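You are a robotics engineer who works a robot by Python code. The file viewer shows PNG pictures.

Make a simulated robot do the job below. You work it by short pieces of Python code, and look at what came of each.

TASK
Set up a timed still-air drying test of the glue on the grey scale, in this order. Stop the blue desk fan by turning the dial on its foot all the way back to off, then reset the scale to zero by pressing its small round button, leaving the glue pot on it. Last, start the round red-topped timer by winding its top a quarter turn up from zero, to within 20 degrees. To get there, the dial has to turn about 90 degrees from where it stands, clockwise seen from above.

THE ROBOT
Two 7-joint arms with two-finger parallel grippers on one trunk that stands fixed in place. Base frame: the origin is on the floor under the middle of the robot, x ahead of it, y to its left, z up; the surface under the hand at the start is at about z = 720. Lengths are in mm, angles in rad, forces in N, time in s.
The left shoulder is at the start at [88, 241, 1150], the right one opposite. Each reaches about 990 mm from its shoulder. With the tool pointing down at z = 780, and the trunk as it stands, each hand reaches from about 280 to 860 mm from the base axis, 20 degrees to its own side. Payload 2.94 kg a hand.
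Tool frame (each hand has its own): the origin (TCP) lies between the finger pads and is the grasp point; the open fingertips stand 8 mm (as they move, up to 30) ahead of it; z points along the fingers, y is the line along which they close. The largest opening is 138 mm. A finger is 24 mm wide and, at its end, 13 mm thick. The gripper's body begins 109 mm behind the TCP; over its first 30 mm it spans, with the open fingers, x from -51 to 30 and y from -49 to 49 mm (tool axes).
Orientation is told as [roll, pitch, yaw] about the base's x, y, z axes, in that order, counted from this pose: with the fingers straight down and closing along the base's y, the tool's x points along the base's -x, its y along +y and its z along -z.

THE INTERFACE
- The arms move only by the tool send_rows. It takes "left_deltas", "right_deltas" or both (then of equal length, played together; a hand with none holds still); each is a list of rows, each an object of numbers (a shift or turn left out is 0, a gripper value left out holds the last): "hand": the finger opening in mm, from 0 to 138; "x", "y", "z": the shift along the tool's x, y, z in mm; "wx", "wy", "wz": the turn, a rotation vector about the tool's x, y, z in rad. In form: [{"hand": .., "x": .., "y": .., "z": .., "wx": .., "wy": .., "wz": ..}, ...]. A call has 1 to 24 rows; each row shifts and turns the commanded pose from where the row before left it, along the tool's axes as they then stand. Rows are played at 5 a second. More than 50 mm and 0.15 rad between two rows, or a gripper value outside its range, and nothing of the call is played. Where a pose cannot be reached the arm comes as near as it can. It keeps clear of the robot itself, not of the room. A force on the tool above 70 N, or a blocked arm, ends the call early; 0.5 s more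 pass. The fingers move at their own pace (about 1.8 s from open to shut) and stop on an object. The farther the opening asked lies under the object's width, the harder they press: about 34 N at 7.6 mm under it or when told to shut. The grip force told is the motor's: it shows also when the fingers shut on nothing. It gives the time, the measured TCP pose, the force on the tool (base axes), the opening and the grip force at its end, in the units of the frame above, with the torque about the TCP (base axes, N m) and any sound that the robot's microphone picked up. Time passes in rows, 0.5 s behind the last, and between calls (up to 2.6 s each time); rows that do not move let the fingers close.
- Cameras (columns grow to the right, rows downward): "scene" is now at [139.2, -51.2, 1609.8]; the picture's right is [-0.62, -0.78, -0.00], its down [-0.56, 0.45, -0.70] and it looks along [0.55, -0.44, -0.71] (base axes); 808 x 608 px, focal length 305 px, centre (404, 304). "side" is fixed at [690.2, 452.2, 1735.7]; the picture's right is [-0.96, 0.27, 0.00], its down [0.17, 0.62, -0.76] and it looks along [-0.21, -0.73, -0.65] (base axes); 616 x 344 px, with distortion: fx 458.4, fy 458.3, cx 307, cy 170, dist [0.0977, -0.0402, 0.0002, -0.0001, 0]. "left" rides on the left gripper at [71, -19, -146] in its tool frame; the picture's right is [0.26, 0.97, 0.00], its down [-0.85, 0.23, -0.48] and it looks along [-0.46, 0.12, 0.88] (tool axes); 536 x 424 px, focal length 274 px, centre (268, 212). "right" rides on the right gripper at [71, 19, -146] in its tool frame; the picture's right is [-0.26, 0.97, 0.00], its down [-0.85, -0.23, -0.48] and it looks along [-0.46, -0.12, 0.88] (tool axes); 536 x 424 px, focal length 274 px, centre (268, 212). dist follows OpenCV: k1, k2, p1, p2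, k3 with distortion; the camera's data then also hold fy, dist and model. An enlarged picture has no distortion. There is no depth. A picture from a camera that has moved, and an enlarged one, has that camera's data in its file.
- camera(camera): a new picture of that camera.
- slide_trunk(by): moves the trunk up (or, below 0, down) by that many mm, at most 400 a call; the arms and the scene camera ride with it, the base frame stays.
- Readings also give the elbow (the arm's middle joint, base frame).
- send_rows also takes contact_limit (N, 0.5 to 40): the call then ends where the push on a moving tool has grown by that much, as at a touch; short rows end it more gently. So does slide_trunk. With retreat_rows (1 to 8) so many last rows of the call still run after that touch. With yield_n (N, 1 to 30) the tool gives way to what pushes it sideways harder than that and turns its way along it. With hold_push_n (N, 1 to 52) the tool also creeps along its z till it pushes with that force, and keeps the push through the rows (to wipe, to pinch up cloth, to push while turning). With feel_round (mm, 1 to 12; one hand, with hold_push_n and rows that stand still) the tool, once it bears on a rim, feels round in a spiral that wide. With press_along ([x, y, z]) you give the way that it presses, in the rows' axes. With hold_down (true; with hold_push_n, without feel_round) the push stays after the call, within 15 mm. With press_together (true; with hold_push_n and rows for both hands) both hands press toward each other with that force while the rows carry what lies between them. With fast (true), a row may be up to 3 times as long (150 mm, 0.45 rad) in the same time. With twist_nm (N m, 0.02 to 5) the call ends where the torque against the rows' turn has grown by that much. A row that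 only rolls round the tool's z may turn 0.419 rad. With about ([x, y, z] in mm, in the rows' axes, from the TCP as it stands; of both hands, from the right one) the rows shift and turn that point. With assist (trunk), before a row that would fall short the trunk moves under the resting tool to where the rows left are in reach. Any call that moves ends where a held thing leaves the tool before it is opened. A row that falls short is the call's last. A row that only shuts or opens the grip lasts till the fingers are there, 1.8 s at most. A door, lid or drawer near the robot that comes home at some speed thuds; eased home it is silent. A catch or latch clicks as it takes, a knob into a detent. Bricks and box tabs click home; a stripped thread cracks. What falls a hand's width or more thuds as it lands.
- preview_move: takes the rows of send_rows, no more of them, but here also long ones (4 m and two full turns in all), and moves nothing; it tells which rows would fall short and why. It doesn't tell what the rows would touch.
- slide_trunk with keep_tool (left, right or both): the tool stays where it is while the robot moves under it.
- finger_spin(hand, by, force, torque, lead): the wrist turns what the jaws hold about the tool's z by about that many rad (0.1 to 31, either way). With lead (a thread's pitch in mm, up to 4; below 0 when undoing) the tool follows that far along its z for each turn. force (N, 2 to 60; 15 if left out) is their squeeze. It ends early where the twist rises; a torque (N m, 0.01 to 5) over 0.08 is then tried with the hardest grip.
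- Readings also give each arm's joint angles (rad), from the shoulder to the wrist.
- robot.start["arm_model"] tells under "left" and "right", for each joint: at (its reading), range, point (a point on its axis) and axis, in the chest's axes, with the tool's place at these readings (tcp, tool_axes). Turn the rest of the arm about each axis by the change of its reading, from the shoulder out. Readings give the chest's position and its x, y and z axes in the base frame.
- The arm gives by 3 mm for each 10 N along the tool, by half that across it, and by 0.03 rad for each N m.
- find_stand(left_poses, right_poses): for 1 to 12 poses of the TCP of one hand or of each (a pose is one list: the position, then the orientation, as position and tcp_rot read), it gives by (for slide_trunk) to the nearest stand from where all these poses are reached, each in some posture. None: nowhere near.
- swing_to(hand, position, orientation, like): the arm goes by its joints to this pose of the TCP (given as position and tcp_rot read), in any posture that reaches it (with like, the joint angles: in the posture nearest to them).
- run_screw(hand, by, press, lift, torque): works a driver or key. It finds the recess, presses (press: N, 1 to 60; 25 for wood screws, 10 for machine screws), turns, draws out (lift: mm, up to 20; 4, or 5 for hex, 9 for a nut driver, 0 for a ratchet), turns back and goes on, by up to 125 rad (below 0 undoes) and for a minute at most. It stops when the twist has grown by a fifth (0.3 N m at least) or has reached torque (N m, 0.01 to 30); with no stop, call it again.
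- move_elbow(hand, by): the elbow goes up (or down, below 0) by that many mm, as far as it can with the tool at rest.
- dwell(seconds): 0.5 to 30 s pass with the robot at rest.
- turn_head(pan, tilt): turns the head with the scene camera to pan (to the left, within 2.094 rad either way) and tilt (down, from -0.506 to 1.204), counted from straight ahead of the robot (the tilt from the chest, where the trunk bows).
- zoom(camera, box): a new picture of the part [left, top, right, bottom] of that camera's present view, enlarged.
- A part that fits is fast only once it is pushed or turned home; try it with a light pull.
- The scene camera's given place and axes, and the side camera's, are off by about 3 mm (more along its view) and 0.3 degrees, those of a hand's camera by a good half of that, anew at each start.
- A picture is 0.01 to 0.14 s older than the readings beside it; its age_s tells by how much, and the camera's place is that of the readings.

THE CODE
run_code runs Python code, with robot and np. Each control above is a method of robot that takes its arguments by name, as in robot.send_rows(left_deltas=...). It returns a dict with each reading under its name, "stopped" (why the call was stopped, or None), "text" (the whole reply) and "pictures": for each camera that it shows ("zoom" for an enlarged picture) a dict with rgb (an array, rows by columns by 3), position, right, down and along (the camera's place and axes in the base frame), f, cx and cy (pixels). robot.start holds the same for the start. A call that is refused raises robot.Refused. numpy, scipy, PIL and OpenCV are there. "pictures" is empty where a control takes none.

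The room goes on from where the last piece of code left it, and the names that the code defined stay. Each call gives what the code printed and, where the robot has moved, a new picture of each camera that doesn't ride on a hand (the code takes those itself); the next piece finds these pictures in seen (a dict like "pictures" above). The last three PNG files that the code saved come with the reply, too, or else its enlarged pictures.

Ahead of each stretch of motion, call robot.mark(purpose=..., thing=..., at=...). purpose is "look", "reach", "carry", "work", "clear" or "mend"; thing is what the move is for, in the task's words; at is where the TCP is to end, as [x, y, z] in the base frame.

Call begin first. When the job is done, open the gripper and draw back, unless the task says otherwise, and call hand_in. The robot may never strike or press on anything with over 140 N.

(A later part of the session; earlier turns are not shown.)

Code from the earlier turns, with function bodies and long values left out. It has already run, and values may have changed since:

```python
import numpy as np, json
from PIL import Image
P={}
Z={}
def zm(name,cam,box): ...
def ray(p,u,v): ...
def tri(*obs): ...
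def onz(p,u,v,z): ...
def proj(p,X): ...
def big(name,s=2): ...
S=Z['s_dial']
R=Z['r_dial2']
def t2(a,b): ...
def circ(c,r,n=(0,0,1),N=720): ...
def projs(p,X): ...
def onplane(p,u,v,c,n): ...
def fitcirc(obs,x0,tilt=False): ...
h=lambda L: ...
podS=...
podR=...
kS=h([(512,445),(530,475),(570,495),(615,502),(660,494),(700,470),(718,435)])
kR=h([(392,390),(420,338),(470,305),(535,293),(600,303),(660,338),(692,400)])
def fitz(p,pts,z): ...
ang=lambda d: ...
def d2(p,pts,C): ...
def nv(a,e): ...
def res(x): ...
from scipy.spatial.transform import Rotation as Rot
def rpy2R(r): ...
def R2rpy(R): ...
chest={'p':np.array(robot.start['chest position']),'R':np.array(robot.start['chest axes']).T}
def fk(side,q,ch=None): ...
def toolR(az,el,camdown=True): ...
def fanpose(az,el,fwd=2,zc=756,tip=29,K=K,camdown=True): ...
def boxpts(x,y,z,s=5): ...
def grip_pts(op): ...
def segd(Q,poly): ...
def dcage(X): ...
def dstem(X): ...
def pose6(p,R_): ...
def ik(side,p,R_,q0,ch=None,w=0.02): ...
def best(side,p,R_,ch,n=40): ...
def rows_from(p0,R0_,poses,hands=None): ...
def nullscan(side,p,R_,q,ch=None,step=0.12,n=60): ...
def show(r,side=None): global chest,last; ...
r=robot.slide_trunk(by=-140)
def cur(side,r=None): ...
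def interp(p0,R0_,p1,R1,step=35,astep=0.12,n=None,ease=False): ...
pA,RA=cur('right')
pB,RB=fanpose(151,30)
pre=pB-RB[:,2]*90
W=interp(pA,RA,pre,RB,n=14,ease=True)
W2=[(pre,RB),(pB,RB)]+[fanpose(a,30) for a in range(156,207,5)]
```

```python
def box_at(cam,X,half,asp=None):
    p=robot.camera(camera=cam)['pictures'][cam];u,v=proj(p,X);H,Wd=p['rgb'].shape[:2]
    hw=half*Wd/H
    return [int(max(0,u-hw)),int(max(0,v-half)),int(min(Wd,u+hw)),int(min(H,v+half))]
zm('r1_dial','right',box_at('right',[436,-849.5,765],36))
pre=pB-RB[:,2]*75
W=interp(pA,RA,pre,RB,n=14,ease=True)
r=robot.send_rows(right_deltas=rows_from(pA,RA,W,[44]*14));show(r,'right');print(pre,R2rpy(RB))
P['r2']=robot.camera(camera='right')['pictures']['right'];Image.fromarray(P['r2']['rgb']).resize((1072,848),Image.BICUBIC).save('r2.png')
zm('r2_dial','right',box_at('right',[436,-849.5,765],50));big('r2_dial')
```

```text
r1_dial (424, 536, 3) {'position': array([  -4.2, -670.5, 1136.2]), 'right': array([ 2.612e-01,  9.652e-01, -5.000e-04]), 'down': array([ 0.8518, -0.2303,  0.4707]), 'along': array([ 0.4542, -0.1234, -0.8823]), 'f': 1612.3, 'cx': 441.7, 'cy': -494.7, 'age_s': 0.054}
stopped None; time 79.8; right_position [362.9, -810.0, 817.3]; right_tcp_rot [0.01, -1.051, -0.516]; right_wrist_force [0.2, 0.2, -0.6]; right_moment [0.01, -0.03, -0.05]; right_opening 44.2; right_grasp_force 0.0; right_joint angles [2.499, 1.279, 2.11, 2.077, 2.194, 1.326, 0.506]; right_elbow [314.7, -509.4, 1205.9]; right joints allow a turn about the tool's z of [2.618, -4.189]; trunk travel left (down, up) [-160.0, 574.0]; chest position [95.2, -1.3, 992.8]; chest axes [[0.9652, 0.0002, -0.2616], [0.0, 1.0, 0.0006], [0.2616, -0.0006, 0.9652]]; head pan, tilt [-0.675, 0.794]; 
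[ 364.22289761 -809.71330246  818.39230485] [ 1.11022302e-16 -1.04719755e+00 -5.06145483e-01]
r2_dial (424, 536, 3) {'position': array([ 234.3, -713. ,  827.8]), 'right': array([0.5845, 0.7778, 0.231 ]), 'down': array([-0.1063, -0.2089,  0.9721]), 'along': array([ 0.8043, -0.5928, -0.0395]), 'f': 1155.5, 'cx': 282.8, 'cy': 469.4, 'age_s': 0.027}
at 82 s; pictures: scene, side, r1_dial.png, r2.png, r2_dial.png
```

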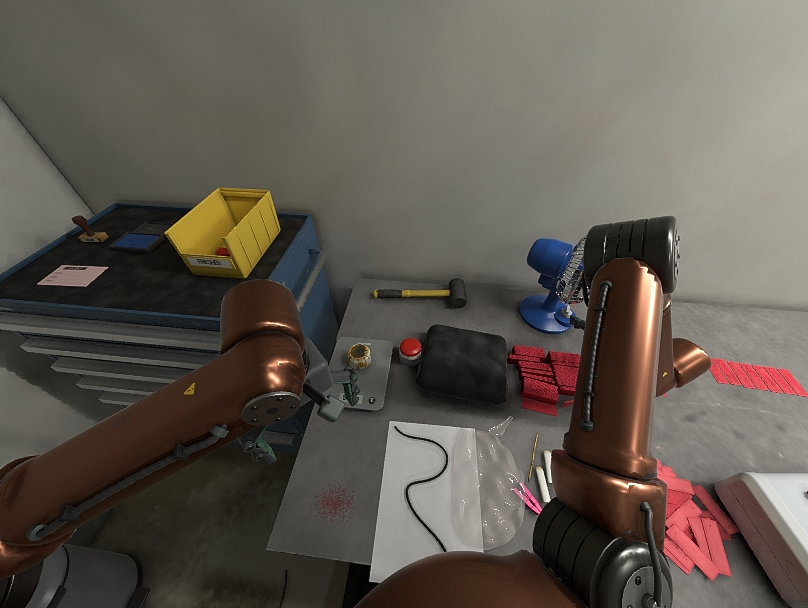

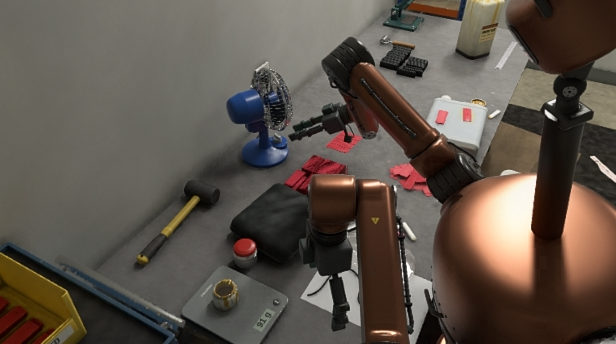

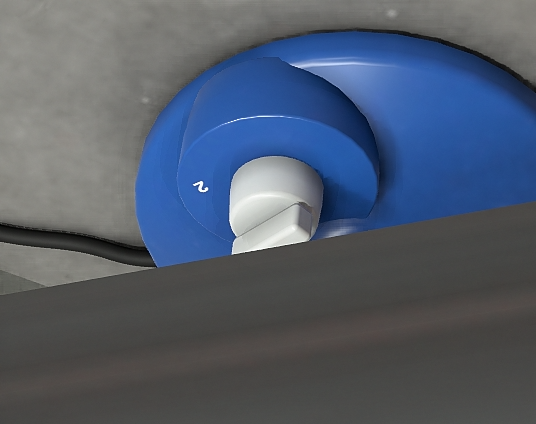

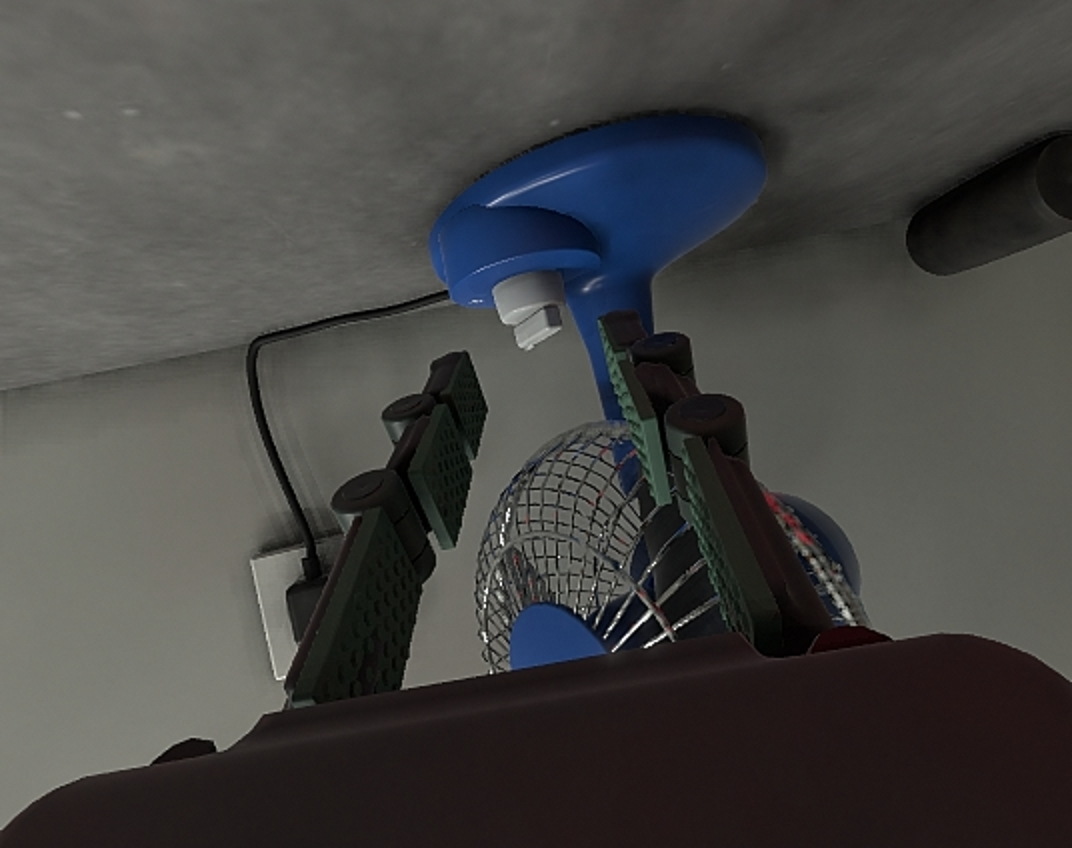

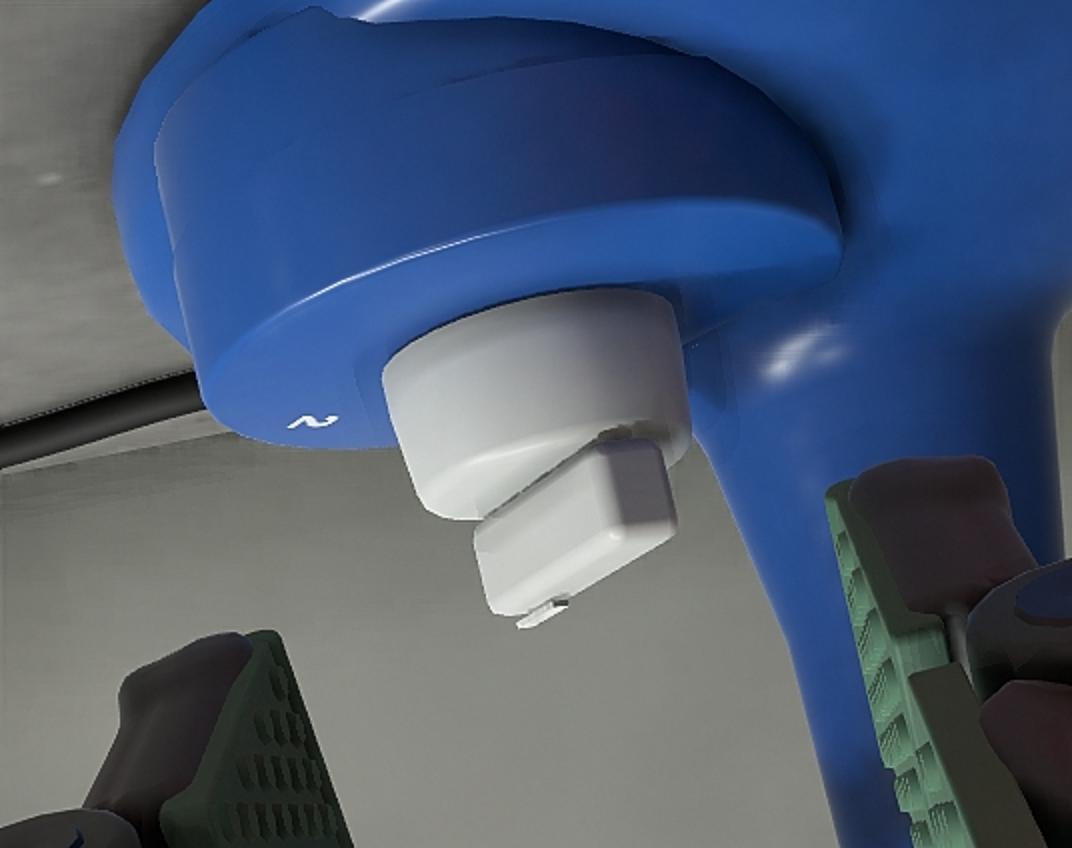

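```python
R2=Z['r2_dial'];R1=Z['r1_dial']
k2=h([(387,364),(420,338),(480,312),(550,293),(610,287),(660,296)])
pod2=h([(206,405),(300,303),(400,261),(500,231),(600,210),(700,198),(790,207),(840,240),(240,435),(350,449)])
k1=[(232,185),(243,166),(272,156),(300,160),(320,178)]
pod1=[(181,165),(200,135),(232,120),(265,116),(300,121),(340,138),(370,165),(379,190),(185,205),(205,230)]
print('knob',fitcirc([(R,kR),(R1,k1),(R2,k2)],[436,-849,753,16]))
print('pod',fitcirc([(R,podR),(R1,pod1),(R2,pod2)],[436,-849,753,35]))
print('mark',tri((R,420/2,659/2),(R2,520/2,627/2)),tri((R,485/2,620/2),(R2,562/2,604/2)))
print('corner',tri((R,608/2,483/2),(R2,620/2,540/2),(R1,301,226)))
p,R_=cur('right')
for q in [(828,490),(275,632)]:
    X=onplane(R2,q[0]/2,q[1]/2,p+R_[:,0]*12,R_[:,0]);print('tip in tool',(R_.T@(X-p)).round(1))
for q,y in [((828,490),22.1),((275,632),-22.1)]:
    X=onplane(R2,q[0]/2,q[1]/2,p+R_[:,1]*y,R_[:,1]);print('tip in tool (y known)',(R_.T@(X-p)).round(1))
zm('s2','side',[262,112,322,158]);big('s2')
zm('r2_f','right',[150,140,390,330]);big('r2_f')
zm('sc2','scene',[540,285,610,345])
```

```text
knob (array([ 434.92, -848.6 ,  756.26,   15.92]), np.float64(0.6))
pod (array([ 435.45, -849.14,  755.07,   34.65]), np.float64(0.7))
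mark (array([ 441.8, -862.5,  782.6]), [0.3, 0.3]) (array([ 438.7, -854.3,  782.5]), [0.5, 0.5])
corner (array([ 424.7, -835.8,  781.6]), [1.5, 0.3, 1.3])
tip in tool [12.  27.1 31.4]
tip in tool [ 12.  -18.3  31.8]
tip in tool (y known) [  73.3   22.1 -153. ]
tip in tool (y known) [  6.6 -22.1  48.1]
s2 (346, 616, 3) {'position': array([ 690.2,  452.2, 1735.7]), 'right': array([-0.9627,  0.2707,  0.    ]), 'down': array([ 0.1749,  0.6221, -0.7632]), 'along': array([-0.2066, -0.7347, -0.6462]), 'f': 3456.7, 'cx': 420.9, 'cy': 436.6, 'age_s': 0.046}
r2_f (424, 536, 3) {'position': array([ 234.3, -713. ,  827.8]), 'right': array([0.5845, 0.7778, 0.231 ]), 'down': array([-0.1063, -0.2089,  0.9721]), 'along': array([ 0.8043, -0.5928, -0.0395]), 'f': 611.0, 'cx': 263.5, 'cy': 160.7, 'age_s': 0.029}
sc2 (608, 808, 3) {'position': array([ 249.6,  -51.6, 1461.5]), 'right': array([-6.251e-01, -7.806e-01, -2.000e-04]), 'down': array([-0.5567,  0.446 , -0.7008]), 'along': array([ 0.5471, -0.438 , -0.7133]), 'f': 3090.7, 'cx': -1328.8, 'cy': 192.5, 'age_s': 0.045}
at 87 s; pictures: s2.png, r2_f.png, sc2.png
```

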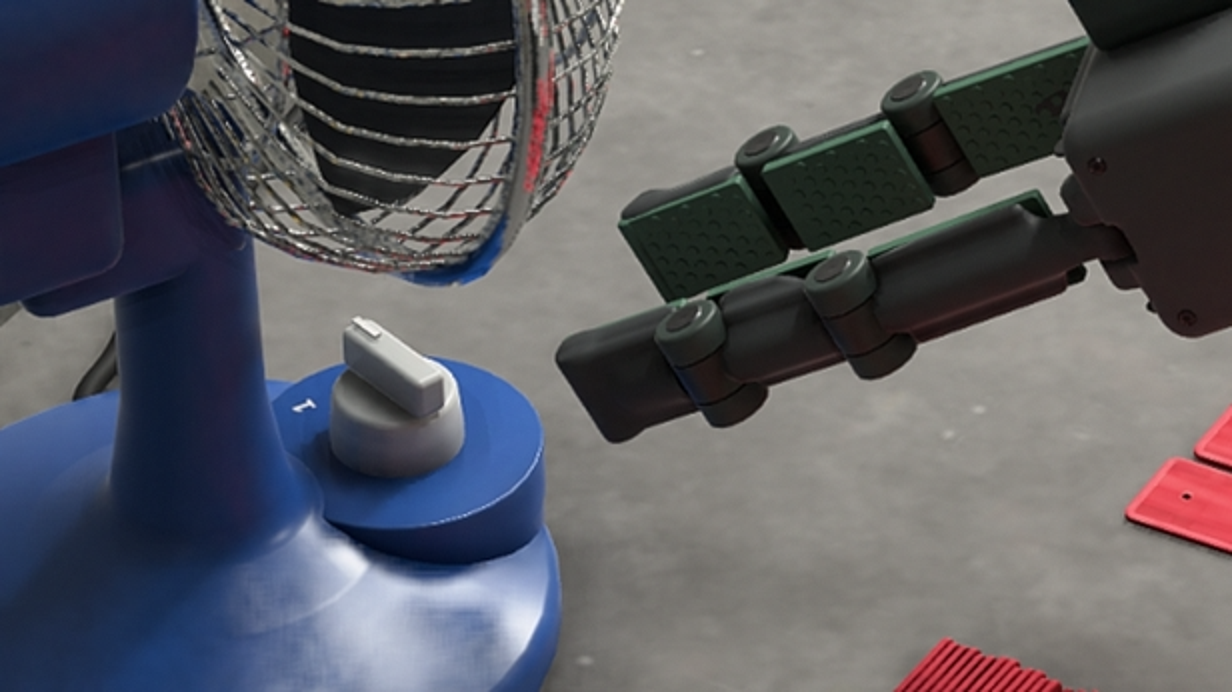

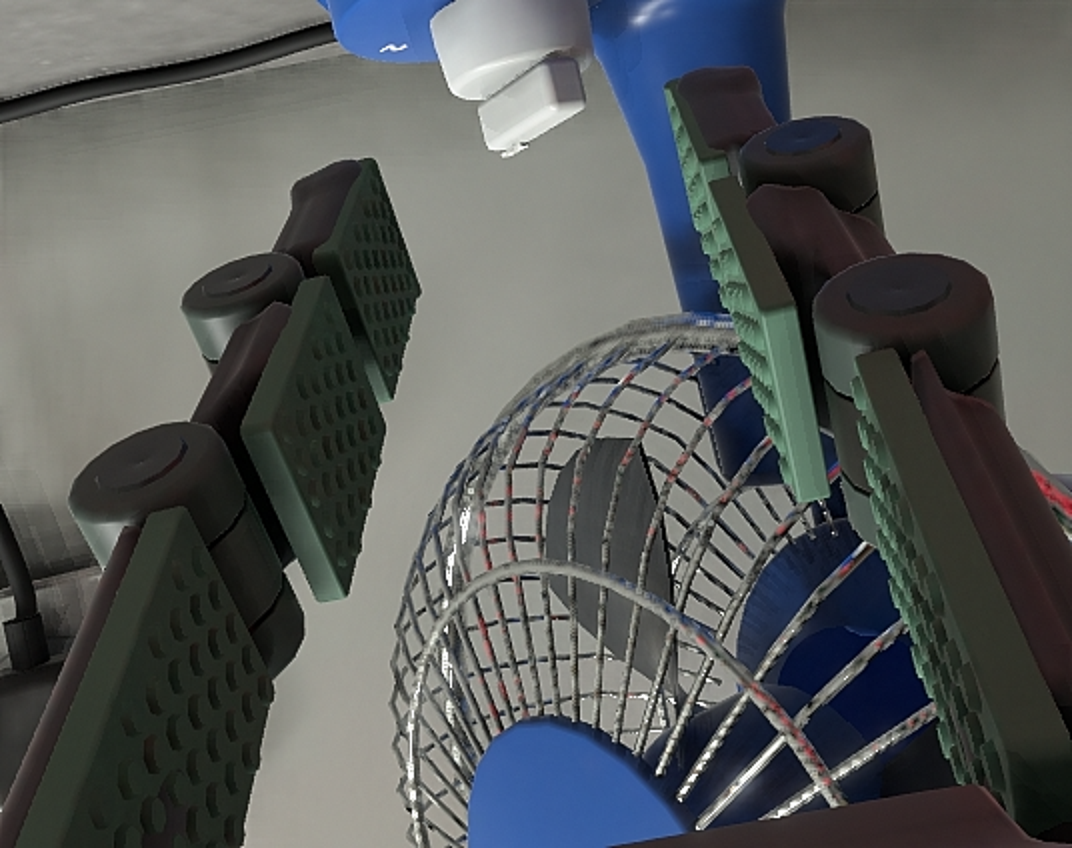

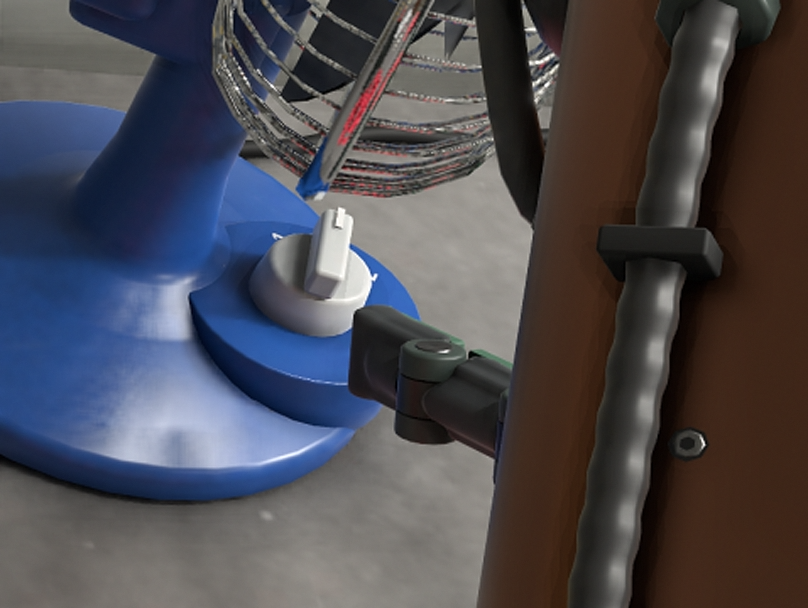

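```python
def intool(pic,u,v,p,R_,axis,val):
    X=onplane(pic,u,v,p+R_[:,axis]*val,R_[:,axis]);return (R_.T@(X-p)).round(1)
p,R_=cur('right');pic=P['r2']
print('cam in tool',(R_.T@(pic['position']-p)).round(1),(R_.T@pic['along']).round(4),(R_.T@pic['right']).round(4))
print('notch',[intool(pic,u/2,v/2,p,R_,2,-109) for u,v in [(265,715),(742,633)]])
print('notch',[intool(pic,u/2,v/2,p,R_,0,30) for u,v in [(265,715),(742,633)]])
F2=Z['r2_f']
print('prox pad end',[intool(F2,u/2,v/2,p,R_,0,12) for u,v in [(184,507),(858,356)]])
print('mid pad end',[intool(F2,u/2,v/2,p,R_,0,12) for u,v in [(328,277),(709,181)]])
print('tip',[intool(F2,u/2,v/2,p,R_,0,12) for u,v in [(374,159),(666,85)]])
print('tip far corner',intool(F2,421/2,292/2,p,R_,0,-12))
print('knuckle1',[intool(F2,u/2,v/2,p,R_,0,17) for u,v in [(142,463),(899,288)]])
print('knuckle2',[intool(F2,u/2,v/2,p,R_,0,16) for u,v in [(238,277),(803,136)]])
pic=P['right'];Rs=np.stack([pic['right'],pic['down'],pic['along']],1)@np.linalg.inv(R_.T@np.stack([P['r2']['right'],P['r2']['down'],P['r2']['along']],1));ps=pic['position']-Rs@(R_.T@(P['r2']['position']-p))
print('open tips',[intool(pic,u/2,v/2,ps,Rs,0,12) for u,v in [(318,412),(768,298)]])
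S2=Z['s2']
print('far tip upper, side',intool(S2,620/2,226/2,p,R_,0,-12),intool(S2,620/2,226/2,p,R_,1,-22.1))
print('tri',R_.T@(tri((S2,620/2,226/2),(F2,421/2,292/2))[0]-p),tri((S2,620/2,226/2),(F2,421/2,292/2))[1])
C2=Z['sc2']
print('mark 3 cams',tri((S2,357/2,320/2),(C2,341,209),(R2,520/2,627/2)))
print('knuckle cap near finger: side+scene',R_.T@(tri((S2,683/2,316/2),(C2,432,347))[0]-p),tri((S2,683/2,316/2),(C2,432,347))[1])
print('mark side+scene',tri((S2,357/2,320/2),(C2,341,209)))
```

```text
cam in tool [  70.3   22.4 -143.6] [-0.4586 -0.1276  0.8794] [-0.2624  0.9649  0.0031]
notch [array([  27.2,  -17.9, -109. ]), array([  26.7,   29.7, -109. ])]
notch [array([  30. ,  -15.2, -111.3]), array([  30. ,   29.1, -111.6])]
prox pad end [array([ 12. , -26.7, -52.3]), array([ 12. ,  35.7, -52.5])]
mid pad end [array([ 12. , -19.4,  -8.1]), array([12. , 28.5, -7.6])]
tip [array([ 12. , -18.2,  31.8]), array([12. , 27.1, 31. ])]
tip far corner [-12.  -18.4  32.7]
knuckle1 [array([ 17. , -29.1, -51.2]), array([ 17. ,  40.2, -51.3])]
knuckle2 [array([ 16. , -29.2, -10.7]), array([ 16. ,  39.8, -10.9])]
open tips [array([ 12. , -65.7,  10.9]), array([12. , 74.4, 10.6])]
far tip upper, side [-12.   -9.3  25. ] [ -5.8 -22.1  32.7]
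tri [ -9.28627694 -16.77919791  28.74375721] [1.0, 1.0]
mark 3 cams (array([ 442.1, -860.9,  782.5]), [3.1, 3.0, 1.2])
knuckle cap near finger: side+scene [-16.18323981  48.76898464 -11.29906572] [1.9, 1.9]
mark side+scene (array([ 442.3, -852.6,  788.4]), [2.4, 2.4])
at 87 s; pictures: none, as the robot has not moved
```

```python
p,R_=cur('right')
CR=R_.T@np.stack([P['r2']['right'],P['r2']['down'],P['r2']['along']],1)
def fixR(pic,corr=np.array([0.5,-4.4,-2.0])):
    Rt=np.stack([pic['right'],pic['down'],pic['along']],1)@np.linalg.inv(CR)
    q=dict(pic);q['position']=pic['position']+Rt@corr;return q
Ra,Rb,Rc=fixR(R),fixR(R1),fixR(R2)
print('knob',fitcirc([(Ra,kR),(Rb,k1),(Rc,k2)],[436,-849,753,16]))
print('pod',fitcirc([(Ra,podR),(Rb,pod1),(Rc,pod2)],[436,-849,753,35]))
print('pod+side',fitcirc([(S,podS),(Rc,pod2)],[436,-849,753,35]))
print('mark',tri((Ra,420/2,659/2),(Rc,520/2,627/2)),tri((S2,357/2,320/2),(Rc,520/2,627/2)),tri((C2,341,209),(Rc,520/2,627/2)))
print('tip check',[intool(fixR(F2),u/2,v/2,p,R_,0,12) for u,v in [(374,159),(666,85)]],intool(fixR(F2),421/2,292/2,p,R_,0,-12))
X,e=tri((S2,620/2,226/2),(fixR(F2),421/2,292/2));print(R_.T@(X-p),e, 'expected world',p+R_@[-12,-22.5,30],X)
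print('side proj of expected tip',projs(S2,p+R_@np.array([-12,-22.5,30]))*2)
```

```text
knob (array([ 437.47, -854.7 ,  754.51,   15.81]), np.float64(0.36))
pod (array([ 438.04, -855.15,  753.53,   35.06]), np.float64(0.62))
pod+side (array([ 433.45, -847.  ,  755.75,   34.15]), np.float64(2.92))
mark (array([ 442.8, -868.2,  782.3]), [0.3, 0.3]) (array([ 439.1, -863.8,  780.8]), [2.9, 2.9]) (array([ 445.4, -868.6,  780.5]), [1.9, 1.9])
tip check [array([ 12. , -22.9,  31.3]), array([12. , 22.8, 30.5])] [-12.  -23.   31.8]
[ -8.89930231 -20.82399905  29.83912669] [2.5, 2.5] expected world [ 379.94758222 -845.19228472  812.70293173] [ 379.3 -842.9  810.1]
side proj of expected tip [616.78133608 200.85473637]
at 87 s; pictures: none, as the robot has not moved
```

```python
def shiftcam(pic,X,u,v):
    o,d=ray(pic,u,v);e=X-o;e=e-d*(e@d);return e
tipW=p+R_@np.array([-12,-22.5,30]);eS=shiftcam(S2,tipW,620/2,226/2);print(eS)
def sh(pic,e):q=dict(pic);q['position']=pic['position']+e;return q
Sa=sh(S,eS);Rc=fixR(R2,np.array([0.5,-4.4,-3.0]))
print('knob',fitcirc([(Sa,kS),(Rc,k2)],[436,-849,753,16]))
print('pod',fitcirc([(Sa,podS),(Rc,pod2)],[436,-849,753,35]))
print('mark',tri((sh(S2,eS),357/2,320/2),(Rc,520/2,627/2)))
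for z in (752,753,754,755,756):print(z,fitz(Rc,k2,z),fitz(Rc,pod2,z),fitz(Sa,podS,z))
# overlay of the stem model
im=Image.fromarray(R2['rgb']).resize((1072,848),Image.BICUBIC)
for v in (450,550,650,800):pass
for (u,v) in [(700,440),(740,530),(790,650),(820,780),(1055,350),(1062,540)]:
    o,d=ray(Rc,u/2,v/2);c=np.array([485.5,-842.]);t=((c-o[:2])@d[:2])/(d[:2]@d[:2]);X=o+d*t;print((u,v),X.round(1),np.cross(d[:2]/np.linalg.norm(d[:2]),X[:2]-c).round(1))
```

```text
[-0.17921695 -3.38865565  4.78614295]
knob (array([ 433.73, -853.19,  755.95,   15.54]), np.float64(0.45))
pod (array([ 433.67, -853.47,  755.15,   34.64]), np.float64(0.59))
mark (array([ 439.5, -866.1,  783.1]), [0.2, 0.2])
752 (array([ 445.3, -860.3,   16.7]), np.float64(0.12)) (array([ 443. , -858.7,   36.5]), np.float64(0.24)) (array([ 432.5, -858.2,   34.5]), np.float64(0.21))
753 (array([ 442.5, -858.4,   16.5]), np.float64(0.12)) (array([ 440.2, -856.8,   36. ]), np.float64(0.24)) (array([ 432.7, -856.9,   34.4]), np.float64(0.21))
754 (array([ 439.7, -856.5,   16.3]), np.float64(0.12)) (array([ 437.5, -855. ,   35.5]), np.float64(0.24)) (array([ 433. , -855.6,   34.4]), np.float64(0.21))
755 (array([ 436.8, -854.6,   16.1]), np.float64(0.12)) (array([ 434.7, -853.1,   35.1]), np.float64(0.23)) (array([ 433.3, -854.3,   34.4]), np.float64(0.21))
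756 (array([ 434. , -852.7,   15.8]), np.float64(0.11)) (array([ 431.9, -851.2,   34.6]), np.float64(0.23)) (array([ 433.5, -852.9,   34.3]), np.float64(0.21))
(700, 440) [ 475.6 -859.   761.5] -19.6
(740, 530) [ 476.8 -857.1  773.5] -17.5
(790, 650) [ 478.2 -855.1  789.5] -15.0
(820, 780) [ 478.1 -855.2  805.9] -15.2
(1055, 350) [ 494.4 -819.4  762.8] 24.3
(1062, 540) [ 493.  -823.7  785.1] 19.8
at 87 s; pictures: none, as the robot has not moved
```

```python
K=np.array([434.8,-853.6])
def fp(az,el=30):return fanpose(az,el,fwd=1.5,zc=758.5,tip=30,K=K)
pA,RA=cur('right');pB,RB=fp(151)
mid=pB-RB[:,2]*40
W=interp(pA,RA,mid,RB,n=3)+interp(mid,RB,pB,RB,n=5)
robot.mark(purpose='reach',thing='dial on the foot of the blue desk fan',at=[float(x) for x in pB])
r=robot.send_rows(right_deltas=rows_from(pA,RA,W),contact_limit=5);show(r,'right');print(pB,R2rpy(RB))
zm('r3','right',box_at('right',[*K,768],62));big('r3')
zm('s3','side',[255,112,315,158]);big('s3')
zm('sc3','scene',[540,285,610,345])
```

```text
stopped None; time 91.2; right_position [421.5, -843.8, 783.9]; right_tcp_rot [-0.006, -1.048, -0.504]; right_wrist_force [-0.4, -0.8, 0.2]; right_moment [0.03, 0.04, 0.0]; right_opening 44.2; right_grasp_force 0.0; right_joint angles [2.435, 1.339, 2.316, 1.901, 2.25, 1.147, 0.501]; right_elbow [314.0, -526.2, 1187.4]; right joints allow a turn about the tool's z of [2.618, -4.189]; trunk travel left (down, up) [-160.0, 574.0]; chest position [95.2, -1.4, 992.8]; chest axes [[0.9652, 0.0002, -0.2616], [0.0, 1.0, 0.0007], [0.2616, -0.0007, 0.9652]]; head pan, tilt [-0.675, 0.794]; 
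[ 418.63636125 -844.64034874  783.89230485] [ 1.11022302e-16 -1.04719755e+00 -5.06145483e-01]
r3 (424, 536, 3) {'position': array([ 289.3, -748.2,  795.4]), 'right': array([0.585 , 0.7794, 0.2241]), 'down': array([-0.1021, -0.2032,  0.9738]), 'along': array([ 0.8046, -0.5926, -0.0393]), 'f': 934.7, 'cx': 286.8, 'cy': 317.8, 'age_s': 0.055}
s3 (346, 616, 3) {'position': array([ 690.2,  452.2, 1735.7]), 'right': array([-0.9627,  0.2707,  0.    ]), 'down': array([ 0.1749,  0.6221, -0.7632]), 'along': array([-0.2066, -0.7347, -0.6462]), 'f': 3456.7, 'cx': 473.3, 'cy': 436.6, 'age_s': 0.046}
sc3 (608, 808, 3) {'position': array([ 249.7,  -51.7, 1461.5]), 'right': array([-6.251e-01, -7.806e-01, -2.000e-04]), 'down': array([-0.5568,  0.446 , -0.7008]), 'along': array([ 0.5471, -0.4379, -0.7134]), 'f': 3090.7, 'cx': -1328.8, 'cy': 192.5, 'age_s': 0.038}
at 95 s; pictures: scene, side, r3.png, s3.png, sc3.png
```

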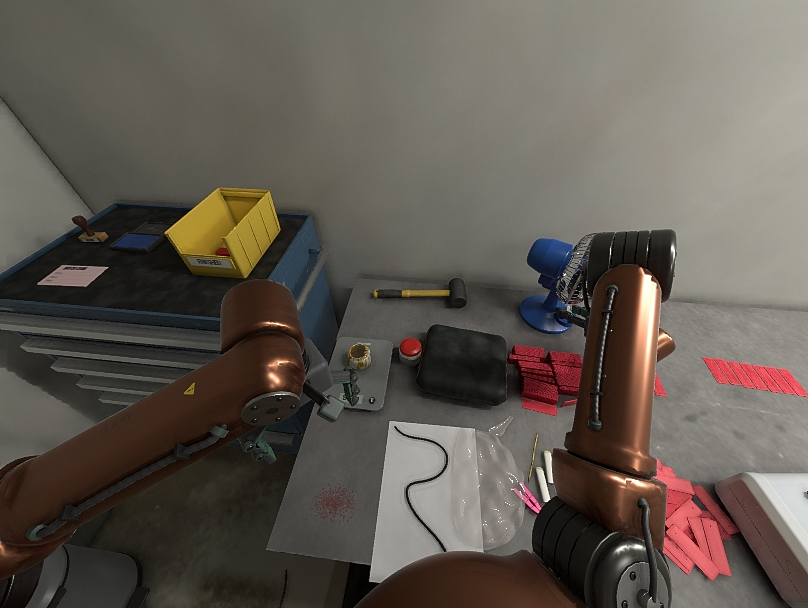

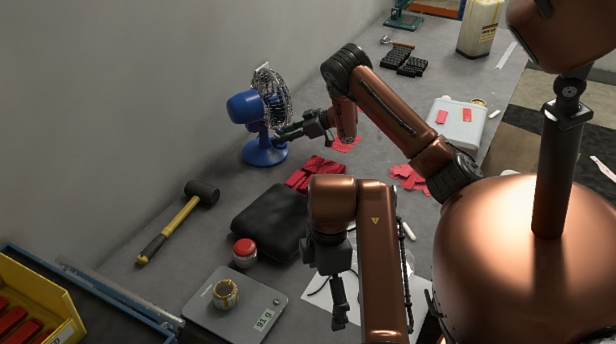

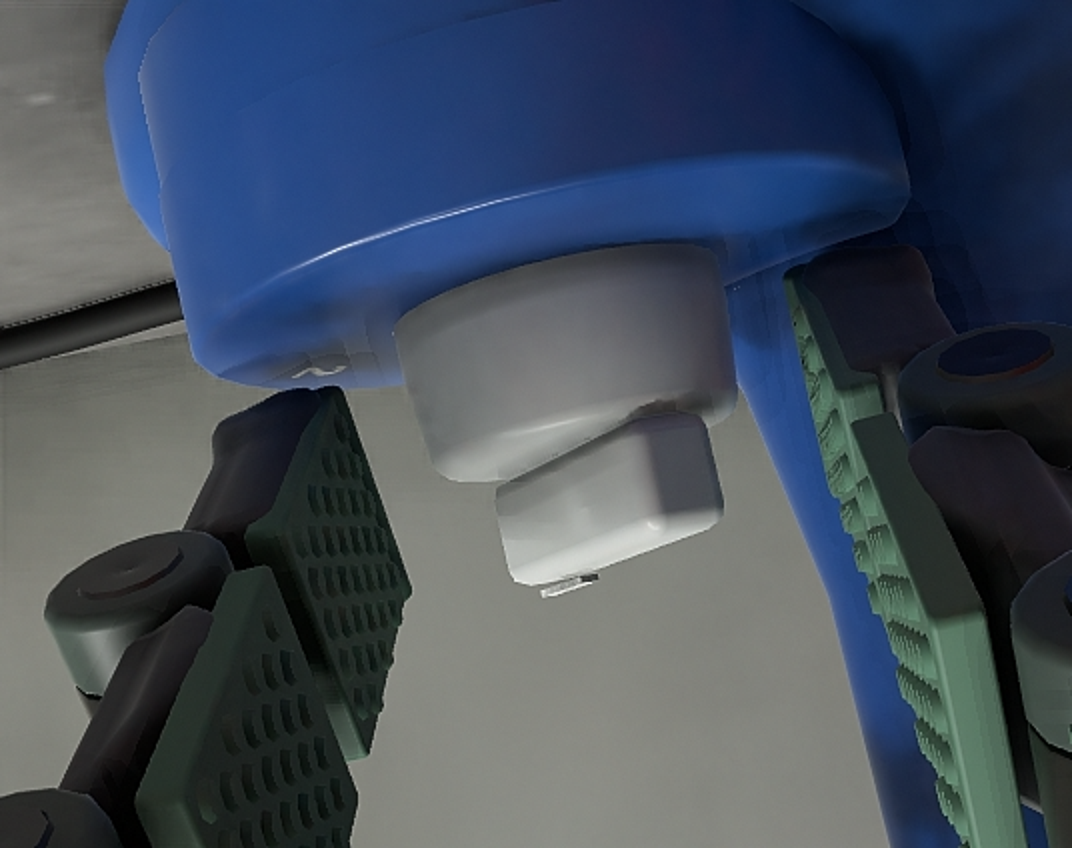

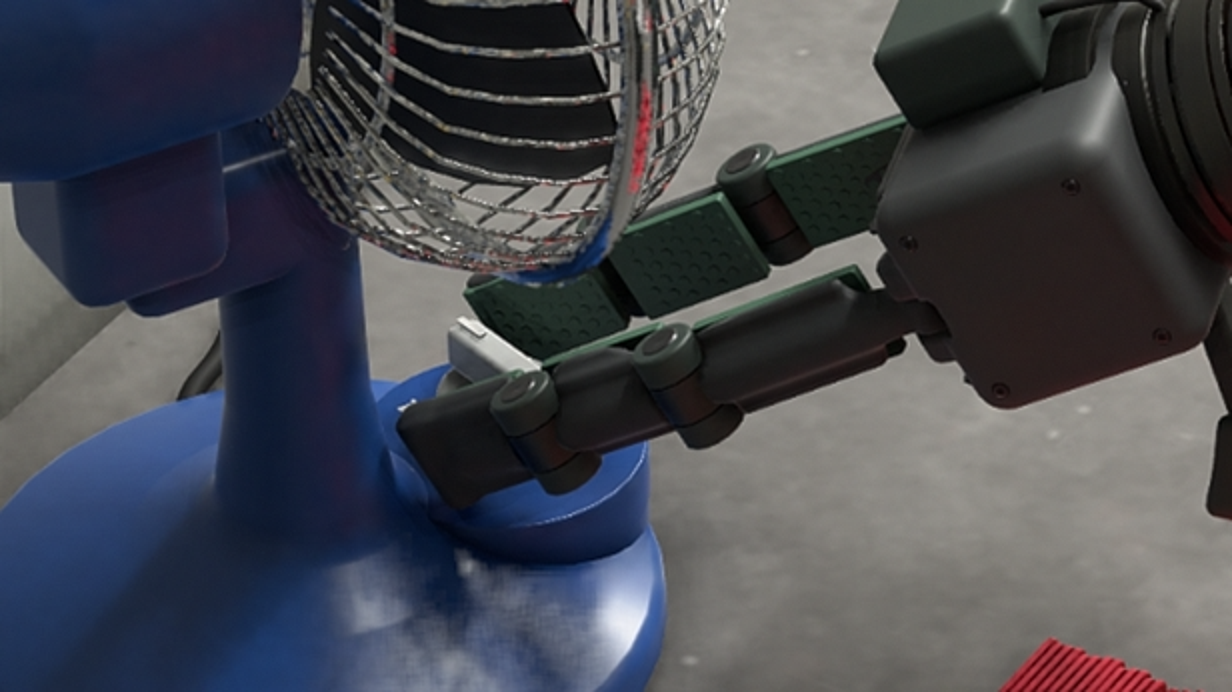

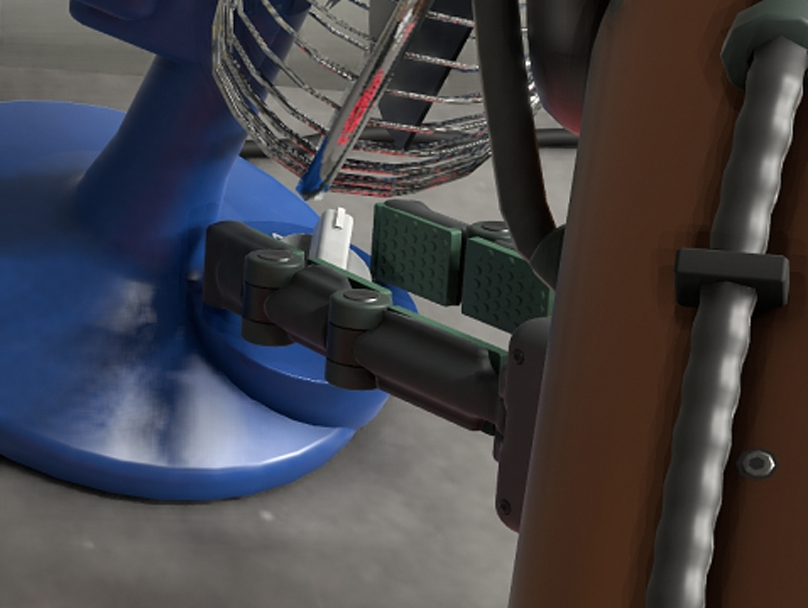

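```python
rr=robot.camera(camera='right');print({k:v for k,v in rr.items() if k not in('pictures',)})
R3=Z['r3']
def tool_from_cam(pic):
    Rt=np.stack([pic['right'],pic['down'],pic['along']],1)@np.linalg.inv(CR);return pic['position']-Rt@np.array([70.3,22.4,-143.6]),Rt
pt,Rt=tool_from_cam(R3);print(pt.round(1),R2rpy(Rt).round(3))
Rd=fixR(R3,np.array([0.5,-4.4,-3.0]))
k3=h([(396,324),(430,300),(500,271),(580,251),(650,243),(700,245),(717,255)])
pod3=h([(197,360),(290,270),(380,234),(480,205),(600,177),(720,158),(820,153),(880,165),(908,190),(260,386)])
for z in (754,755,756,757):print(z,fitz(Rd,k3,z),fitz(Rd,pod3,z))
print(fitcirc([(Rd,k3),(Rc,k2),(Sa,kS)],[435,-853,755,16]))
print('mark',tri((Rd,543/2,595/2),(sh(S2,eS),357/2,320/2)))
print('tips',[intool(Rd,u/2,v/2,pt,Rt,0,12) for u,v in [(339,389),(784,275)]])
```

```text
{'stopped': None, 'text': 'taken', 'taken': ''}
[ 417.9 -845.2  785. ] [-0.004 -1.05  -0.503]
754 (array([ 444. , -860.4,   17.1]), np.float64(0.17)) (array([ 440.1, -857.9,   36.5]), np.float64(0.26))
755 (array([ 440.3, -857.8,   16.7]), np.float64(0.17)) (array([ 436.4, -855.3,   35.7]), np.float64(0.25))
756 (array([ 436.5, -855.2,   16.3]), np.float64(0.17)) (array([ 432.8, -852.8,   34.8]), np.float64(0.25))
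757 (array([ 432.7, -852.6,   15.9]), np.float64(0.16)) (array([ 429.1, -850.3,   34. ]), np.float64(0.24))
(array([ 433.5 , -852.98,  756.56,   15.94]), np.float64(0.75))
mark (array([ 439.2, -866.6,  783.4]), [0.8, 0.8])
tips [array([ 12. , -22.9,  30. ]), array([12. , 22.6, 29.5])]
at 97 s; pictures: none, as the robot has not moved
```

```python
K=np.array([434.0,-853.4])
robot.mark(purpose='work',thing='dial on the foot of the blue desk fan',at=[float(x) for x in fp(196)[0]])
r=robot.send_rows(right_deltas=[{'hand':23}]);show(r,'right')
def about_z(p,R_,c,deg):
    Q=Rot.from_euler('z',deg,degrees=True).as_matrix();c=np.array([c[0],c[1],0.]);return Q@(p-c)+c,Q@R_
if 26<r['right_opening']<34:
    pA,RA=cur('right')
    W=[about_z(pA,RA,K,d) for d in np.cumsum([2,3,4,4,4,4,4,4,4,4,3,3,2])]
    r=robot.send_rows(right_deltas=rows_from(pA,RA,W),twist_nm=0.3);show(r,'right');print(r['text'][:300])
zm('r4','right',box_at('right',[*K,768],62));big('r4')
zm('s4','side',[245,112,305,168]);big('s4')
```

```text
stopped None; time 99.1; right_position [421.9, -843.6, 783.9]; right_tcp_rot [-0.006, -1.048, -0.502]; right_wrist_force [0.3, 1.4, 0.3]; right_mean force [0.33, 0.86, 0.01]; right_moment [-0.04, 0.0, 0.04]; right_opening 30.4; right_grasp_force 32.9; right_joint angles [2.435, 1.339, 2.316, 1.901, 2.246, 1.147, 0.503]; right_elbow [314.0, -526.2, 1187.4]; right joints allow a turn about the tool's z of [2.618, -4.189]; trunk travel left (down, up) [-160.0, 574.0]; chest position [95.2, -1.3, 992.8]; chest axes [[0.9652, 0.0002, -0.2616], [0.0, 1.0, 0.0006], [0.2616, -0.0006, 0.9652]]; head pan, tilt [-0.675, 0.794]; 
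stopped None; time 102.7; right_position [419.6, -855.9, 783.5]; right_tcp_rot [-0.004, -1.05, 0.283]; right_wrist_force [6.1, -3.8, 2.7]; right_moment [0.07, -0.07, -0.15]; right_opening 30.4; right_grasp_force 33.0; right_joint angles [2.409, 1.911, 2.58, 1.025, 1.03, 1.367, 0.806]; right_elbow [156.5, -603.9, 1083.9]; right joints allow a turn about the tool's z of [2.094, -3.665]; trunk travel left (down, up) [-160.0, 574.0]; chest position [95.2, -1.9, 992.0]; chest axes [[0.9649, 0.0007, -0.2624], [-0.0004, 1.0, 0.0011], [0.2624, -0.001, 0.9649]]; head pan, tilt [-0.675, 0.794]; heard click; 
time: 102.7
left_position: [507.4, -60.7, 961.8]
left_tcp_rot: [0.002, -0.005, 0.002]
left_wrist_force: [0.2, 0.3, 0.3]
left_moment: [-0.01, 0.0, -0.02]
left_opening: 138.0
left_grasp_force: 0.0
left_joint angles: [1.963, 0.595, -0.878, 1.929, 1.916, -1.909, 1.859]
left_elbow: [503.0, 274.8, 1091.4]
r4 (424, 536, 3) {'position': array([ 258.8, -882.1,  796.1]), 'right': array([-0.1414,  0.9637,  0.2265]), 'down': array([ 0.0747, -0.2178,  0.9731]), 'along': array([ 0.9871,  0.1545, -0.0412]), 'f': 934.7, 'cx': 286.8, 'cy': 321.2, 'age_s': 0.032}
s4 (346, 616, 3) {'position': array([ 690.2,  452.2, 1735.7]), 'right': array([-0.9627,  0.2707,  0.    ]), 'down': array([ 0.1749,  0.6221, -0.7632]), 'along': array([-0.2066, -0.7347, -0.6462]), 'f': 2840.8, 'cx': 505.8, 'cy': 358.8, 'age_s': 0.047}
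at 105 s; pictures: scene, side, r4.png, s4.png
```

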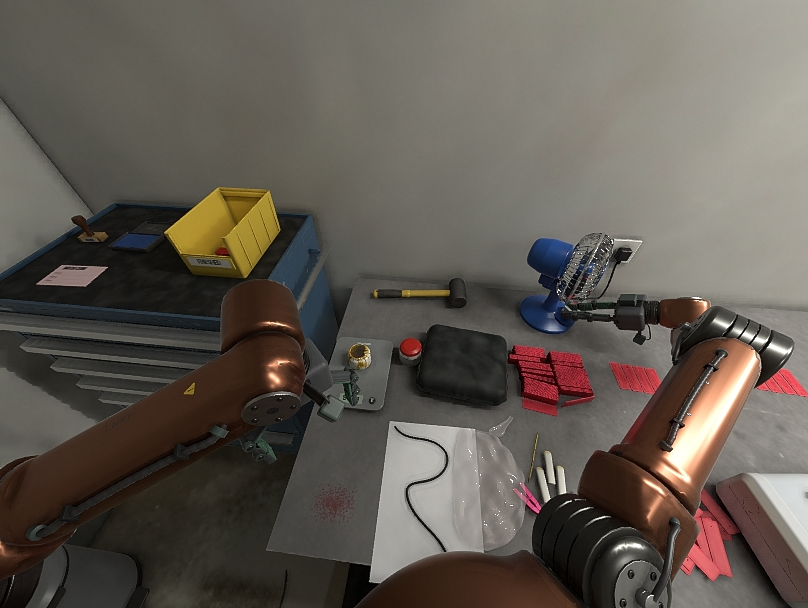

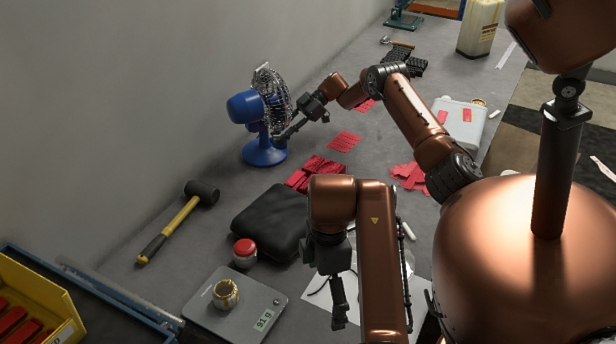

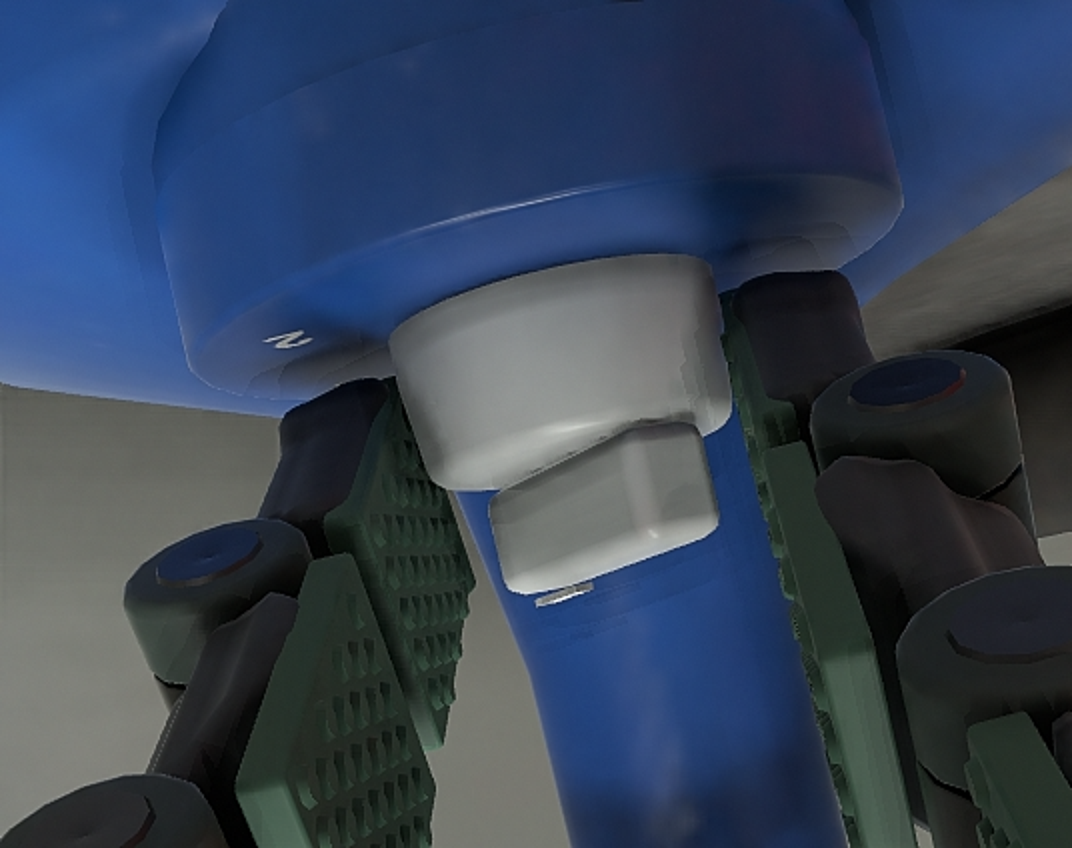

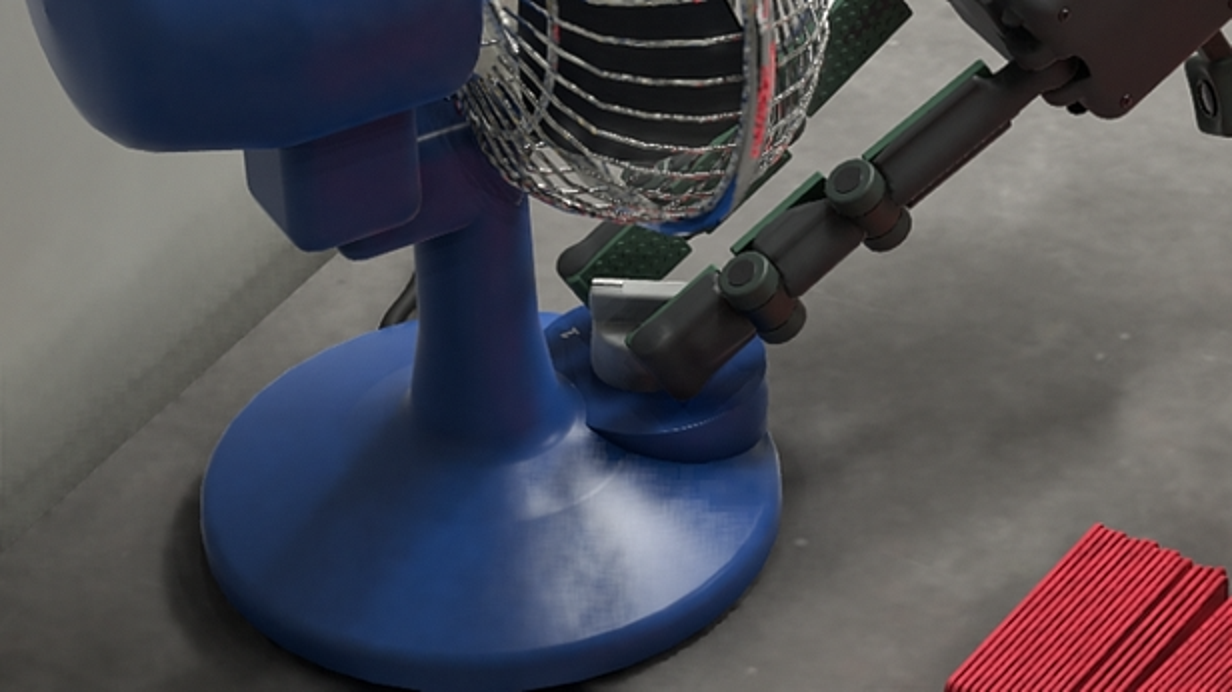

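```python
pS,RS=pA.copy(),RA.copy()
p45,R45=about_z(pS,RS,K,45)
r=robot.send_rows(right_deltas=[{'hand':42}]);print(r['right_opening'],r['right_wrist_force'],r.get('heard'))
W=[about_z(pS,RS,K,d) for d in (41,34,26,18,10,4,1)]
r=robot.send_rows(right_deltas=rows_from(p45,R45,W));show(r,'right')
zm('r5','right',box_at('right',[*K,768],62));big('r5')
zm('s5','side',[245,112,305,168]);big('s5')
```

```text
41.6 [-0.5, 1.0, 0.1] None
stopped None; time 109.4; right_position [420.4, -844.6, 783.5]; right_tcp_rot [-0.004, -1.049, -0.482]; right_wrist_force [-0.1, 0.4, -1.0]; right_moment [0.02, -0.02, 0.02]; right_opening 41.2; right_grasp_force 0.1; right_joint angles [2.587, 1.407, 2.255, 1.887, 2.185, 1.073, 0.442]; right_elbow [282.9, -530.9, 1197.7]; right joints allow a turn about the tool's z of [2.618, -4.189]; trunk travel left (down, up) [-160.0, 574.0]; chest position [94.4, -0.6, 991.5]; chest axes [[0.9646, 0.0001, -0.2637], [0.0001, 1.0, 0.0007], [0.2637, -0.0007, 0.9646]]; head pan, tilt [-0.675, 0.794]; 
r5 (424, 536, 3) {'position': array([ 286.9, -751.9,  792.7]), 'right': array([0.566 , 0.7931, 0.225 ]), 'down': array([-0.0984, -0.2059,  0.9736]), 'along': array([ 0.8186, -0.5732, -0.0384]), 'f': 934.7, 'cx': 283.4, 'cy': 304.2, 'age_s': 0.041}
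s5 (346, 616, 3) {'position': array([ 690.2,  452.2, 1735.7]), 'right': array([-0.9627,  0.2707,  0.    ]), 'down': array([ 0.1749,  0.6221, -0.7632]), 'along': array([-0.2066, -0.7347, -0.6462]), 'f': 2840.8, 'cx': 505.8, 'cy': 358.8, 'age_s': 0.022}
at 109 s; pictures: scene, side, r5.png, s5.png
```

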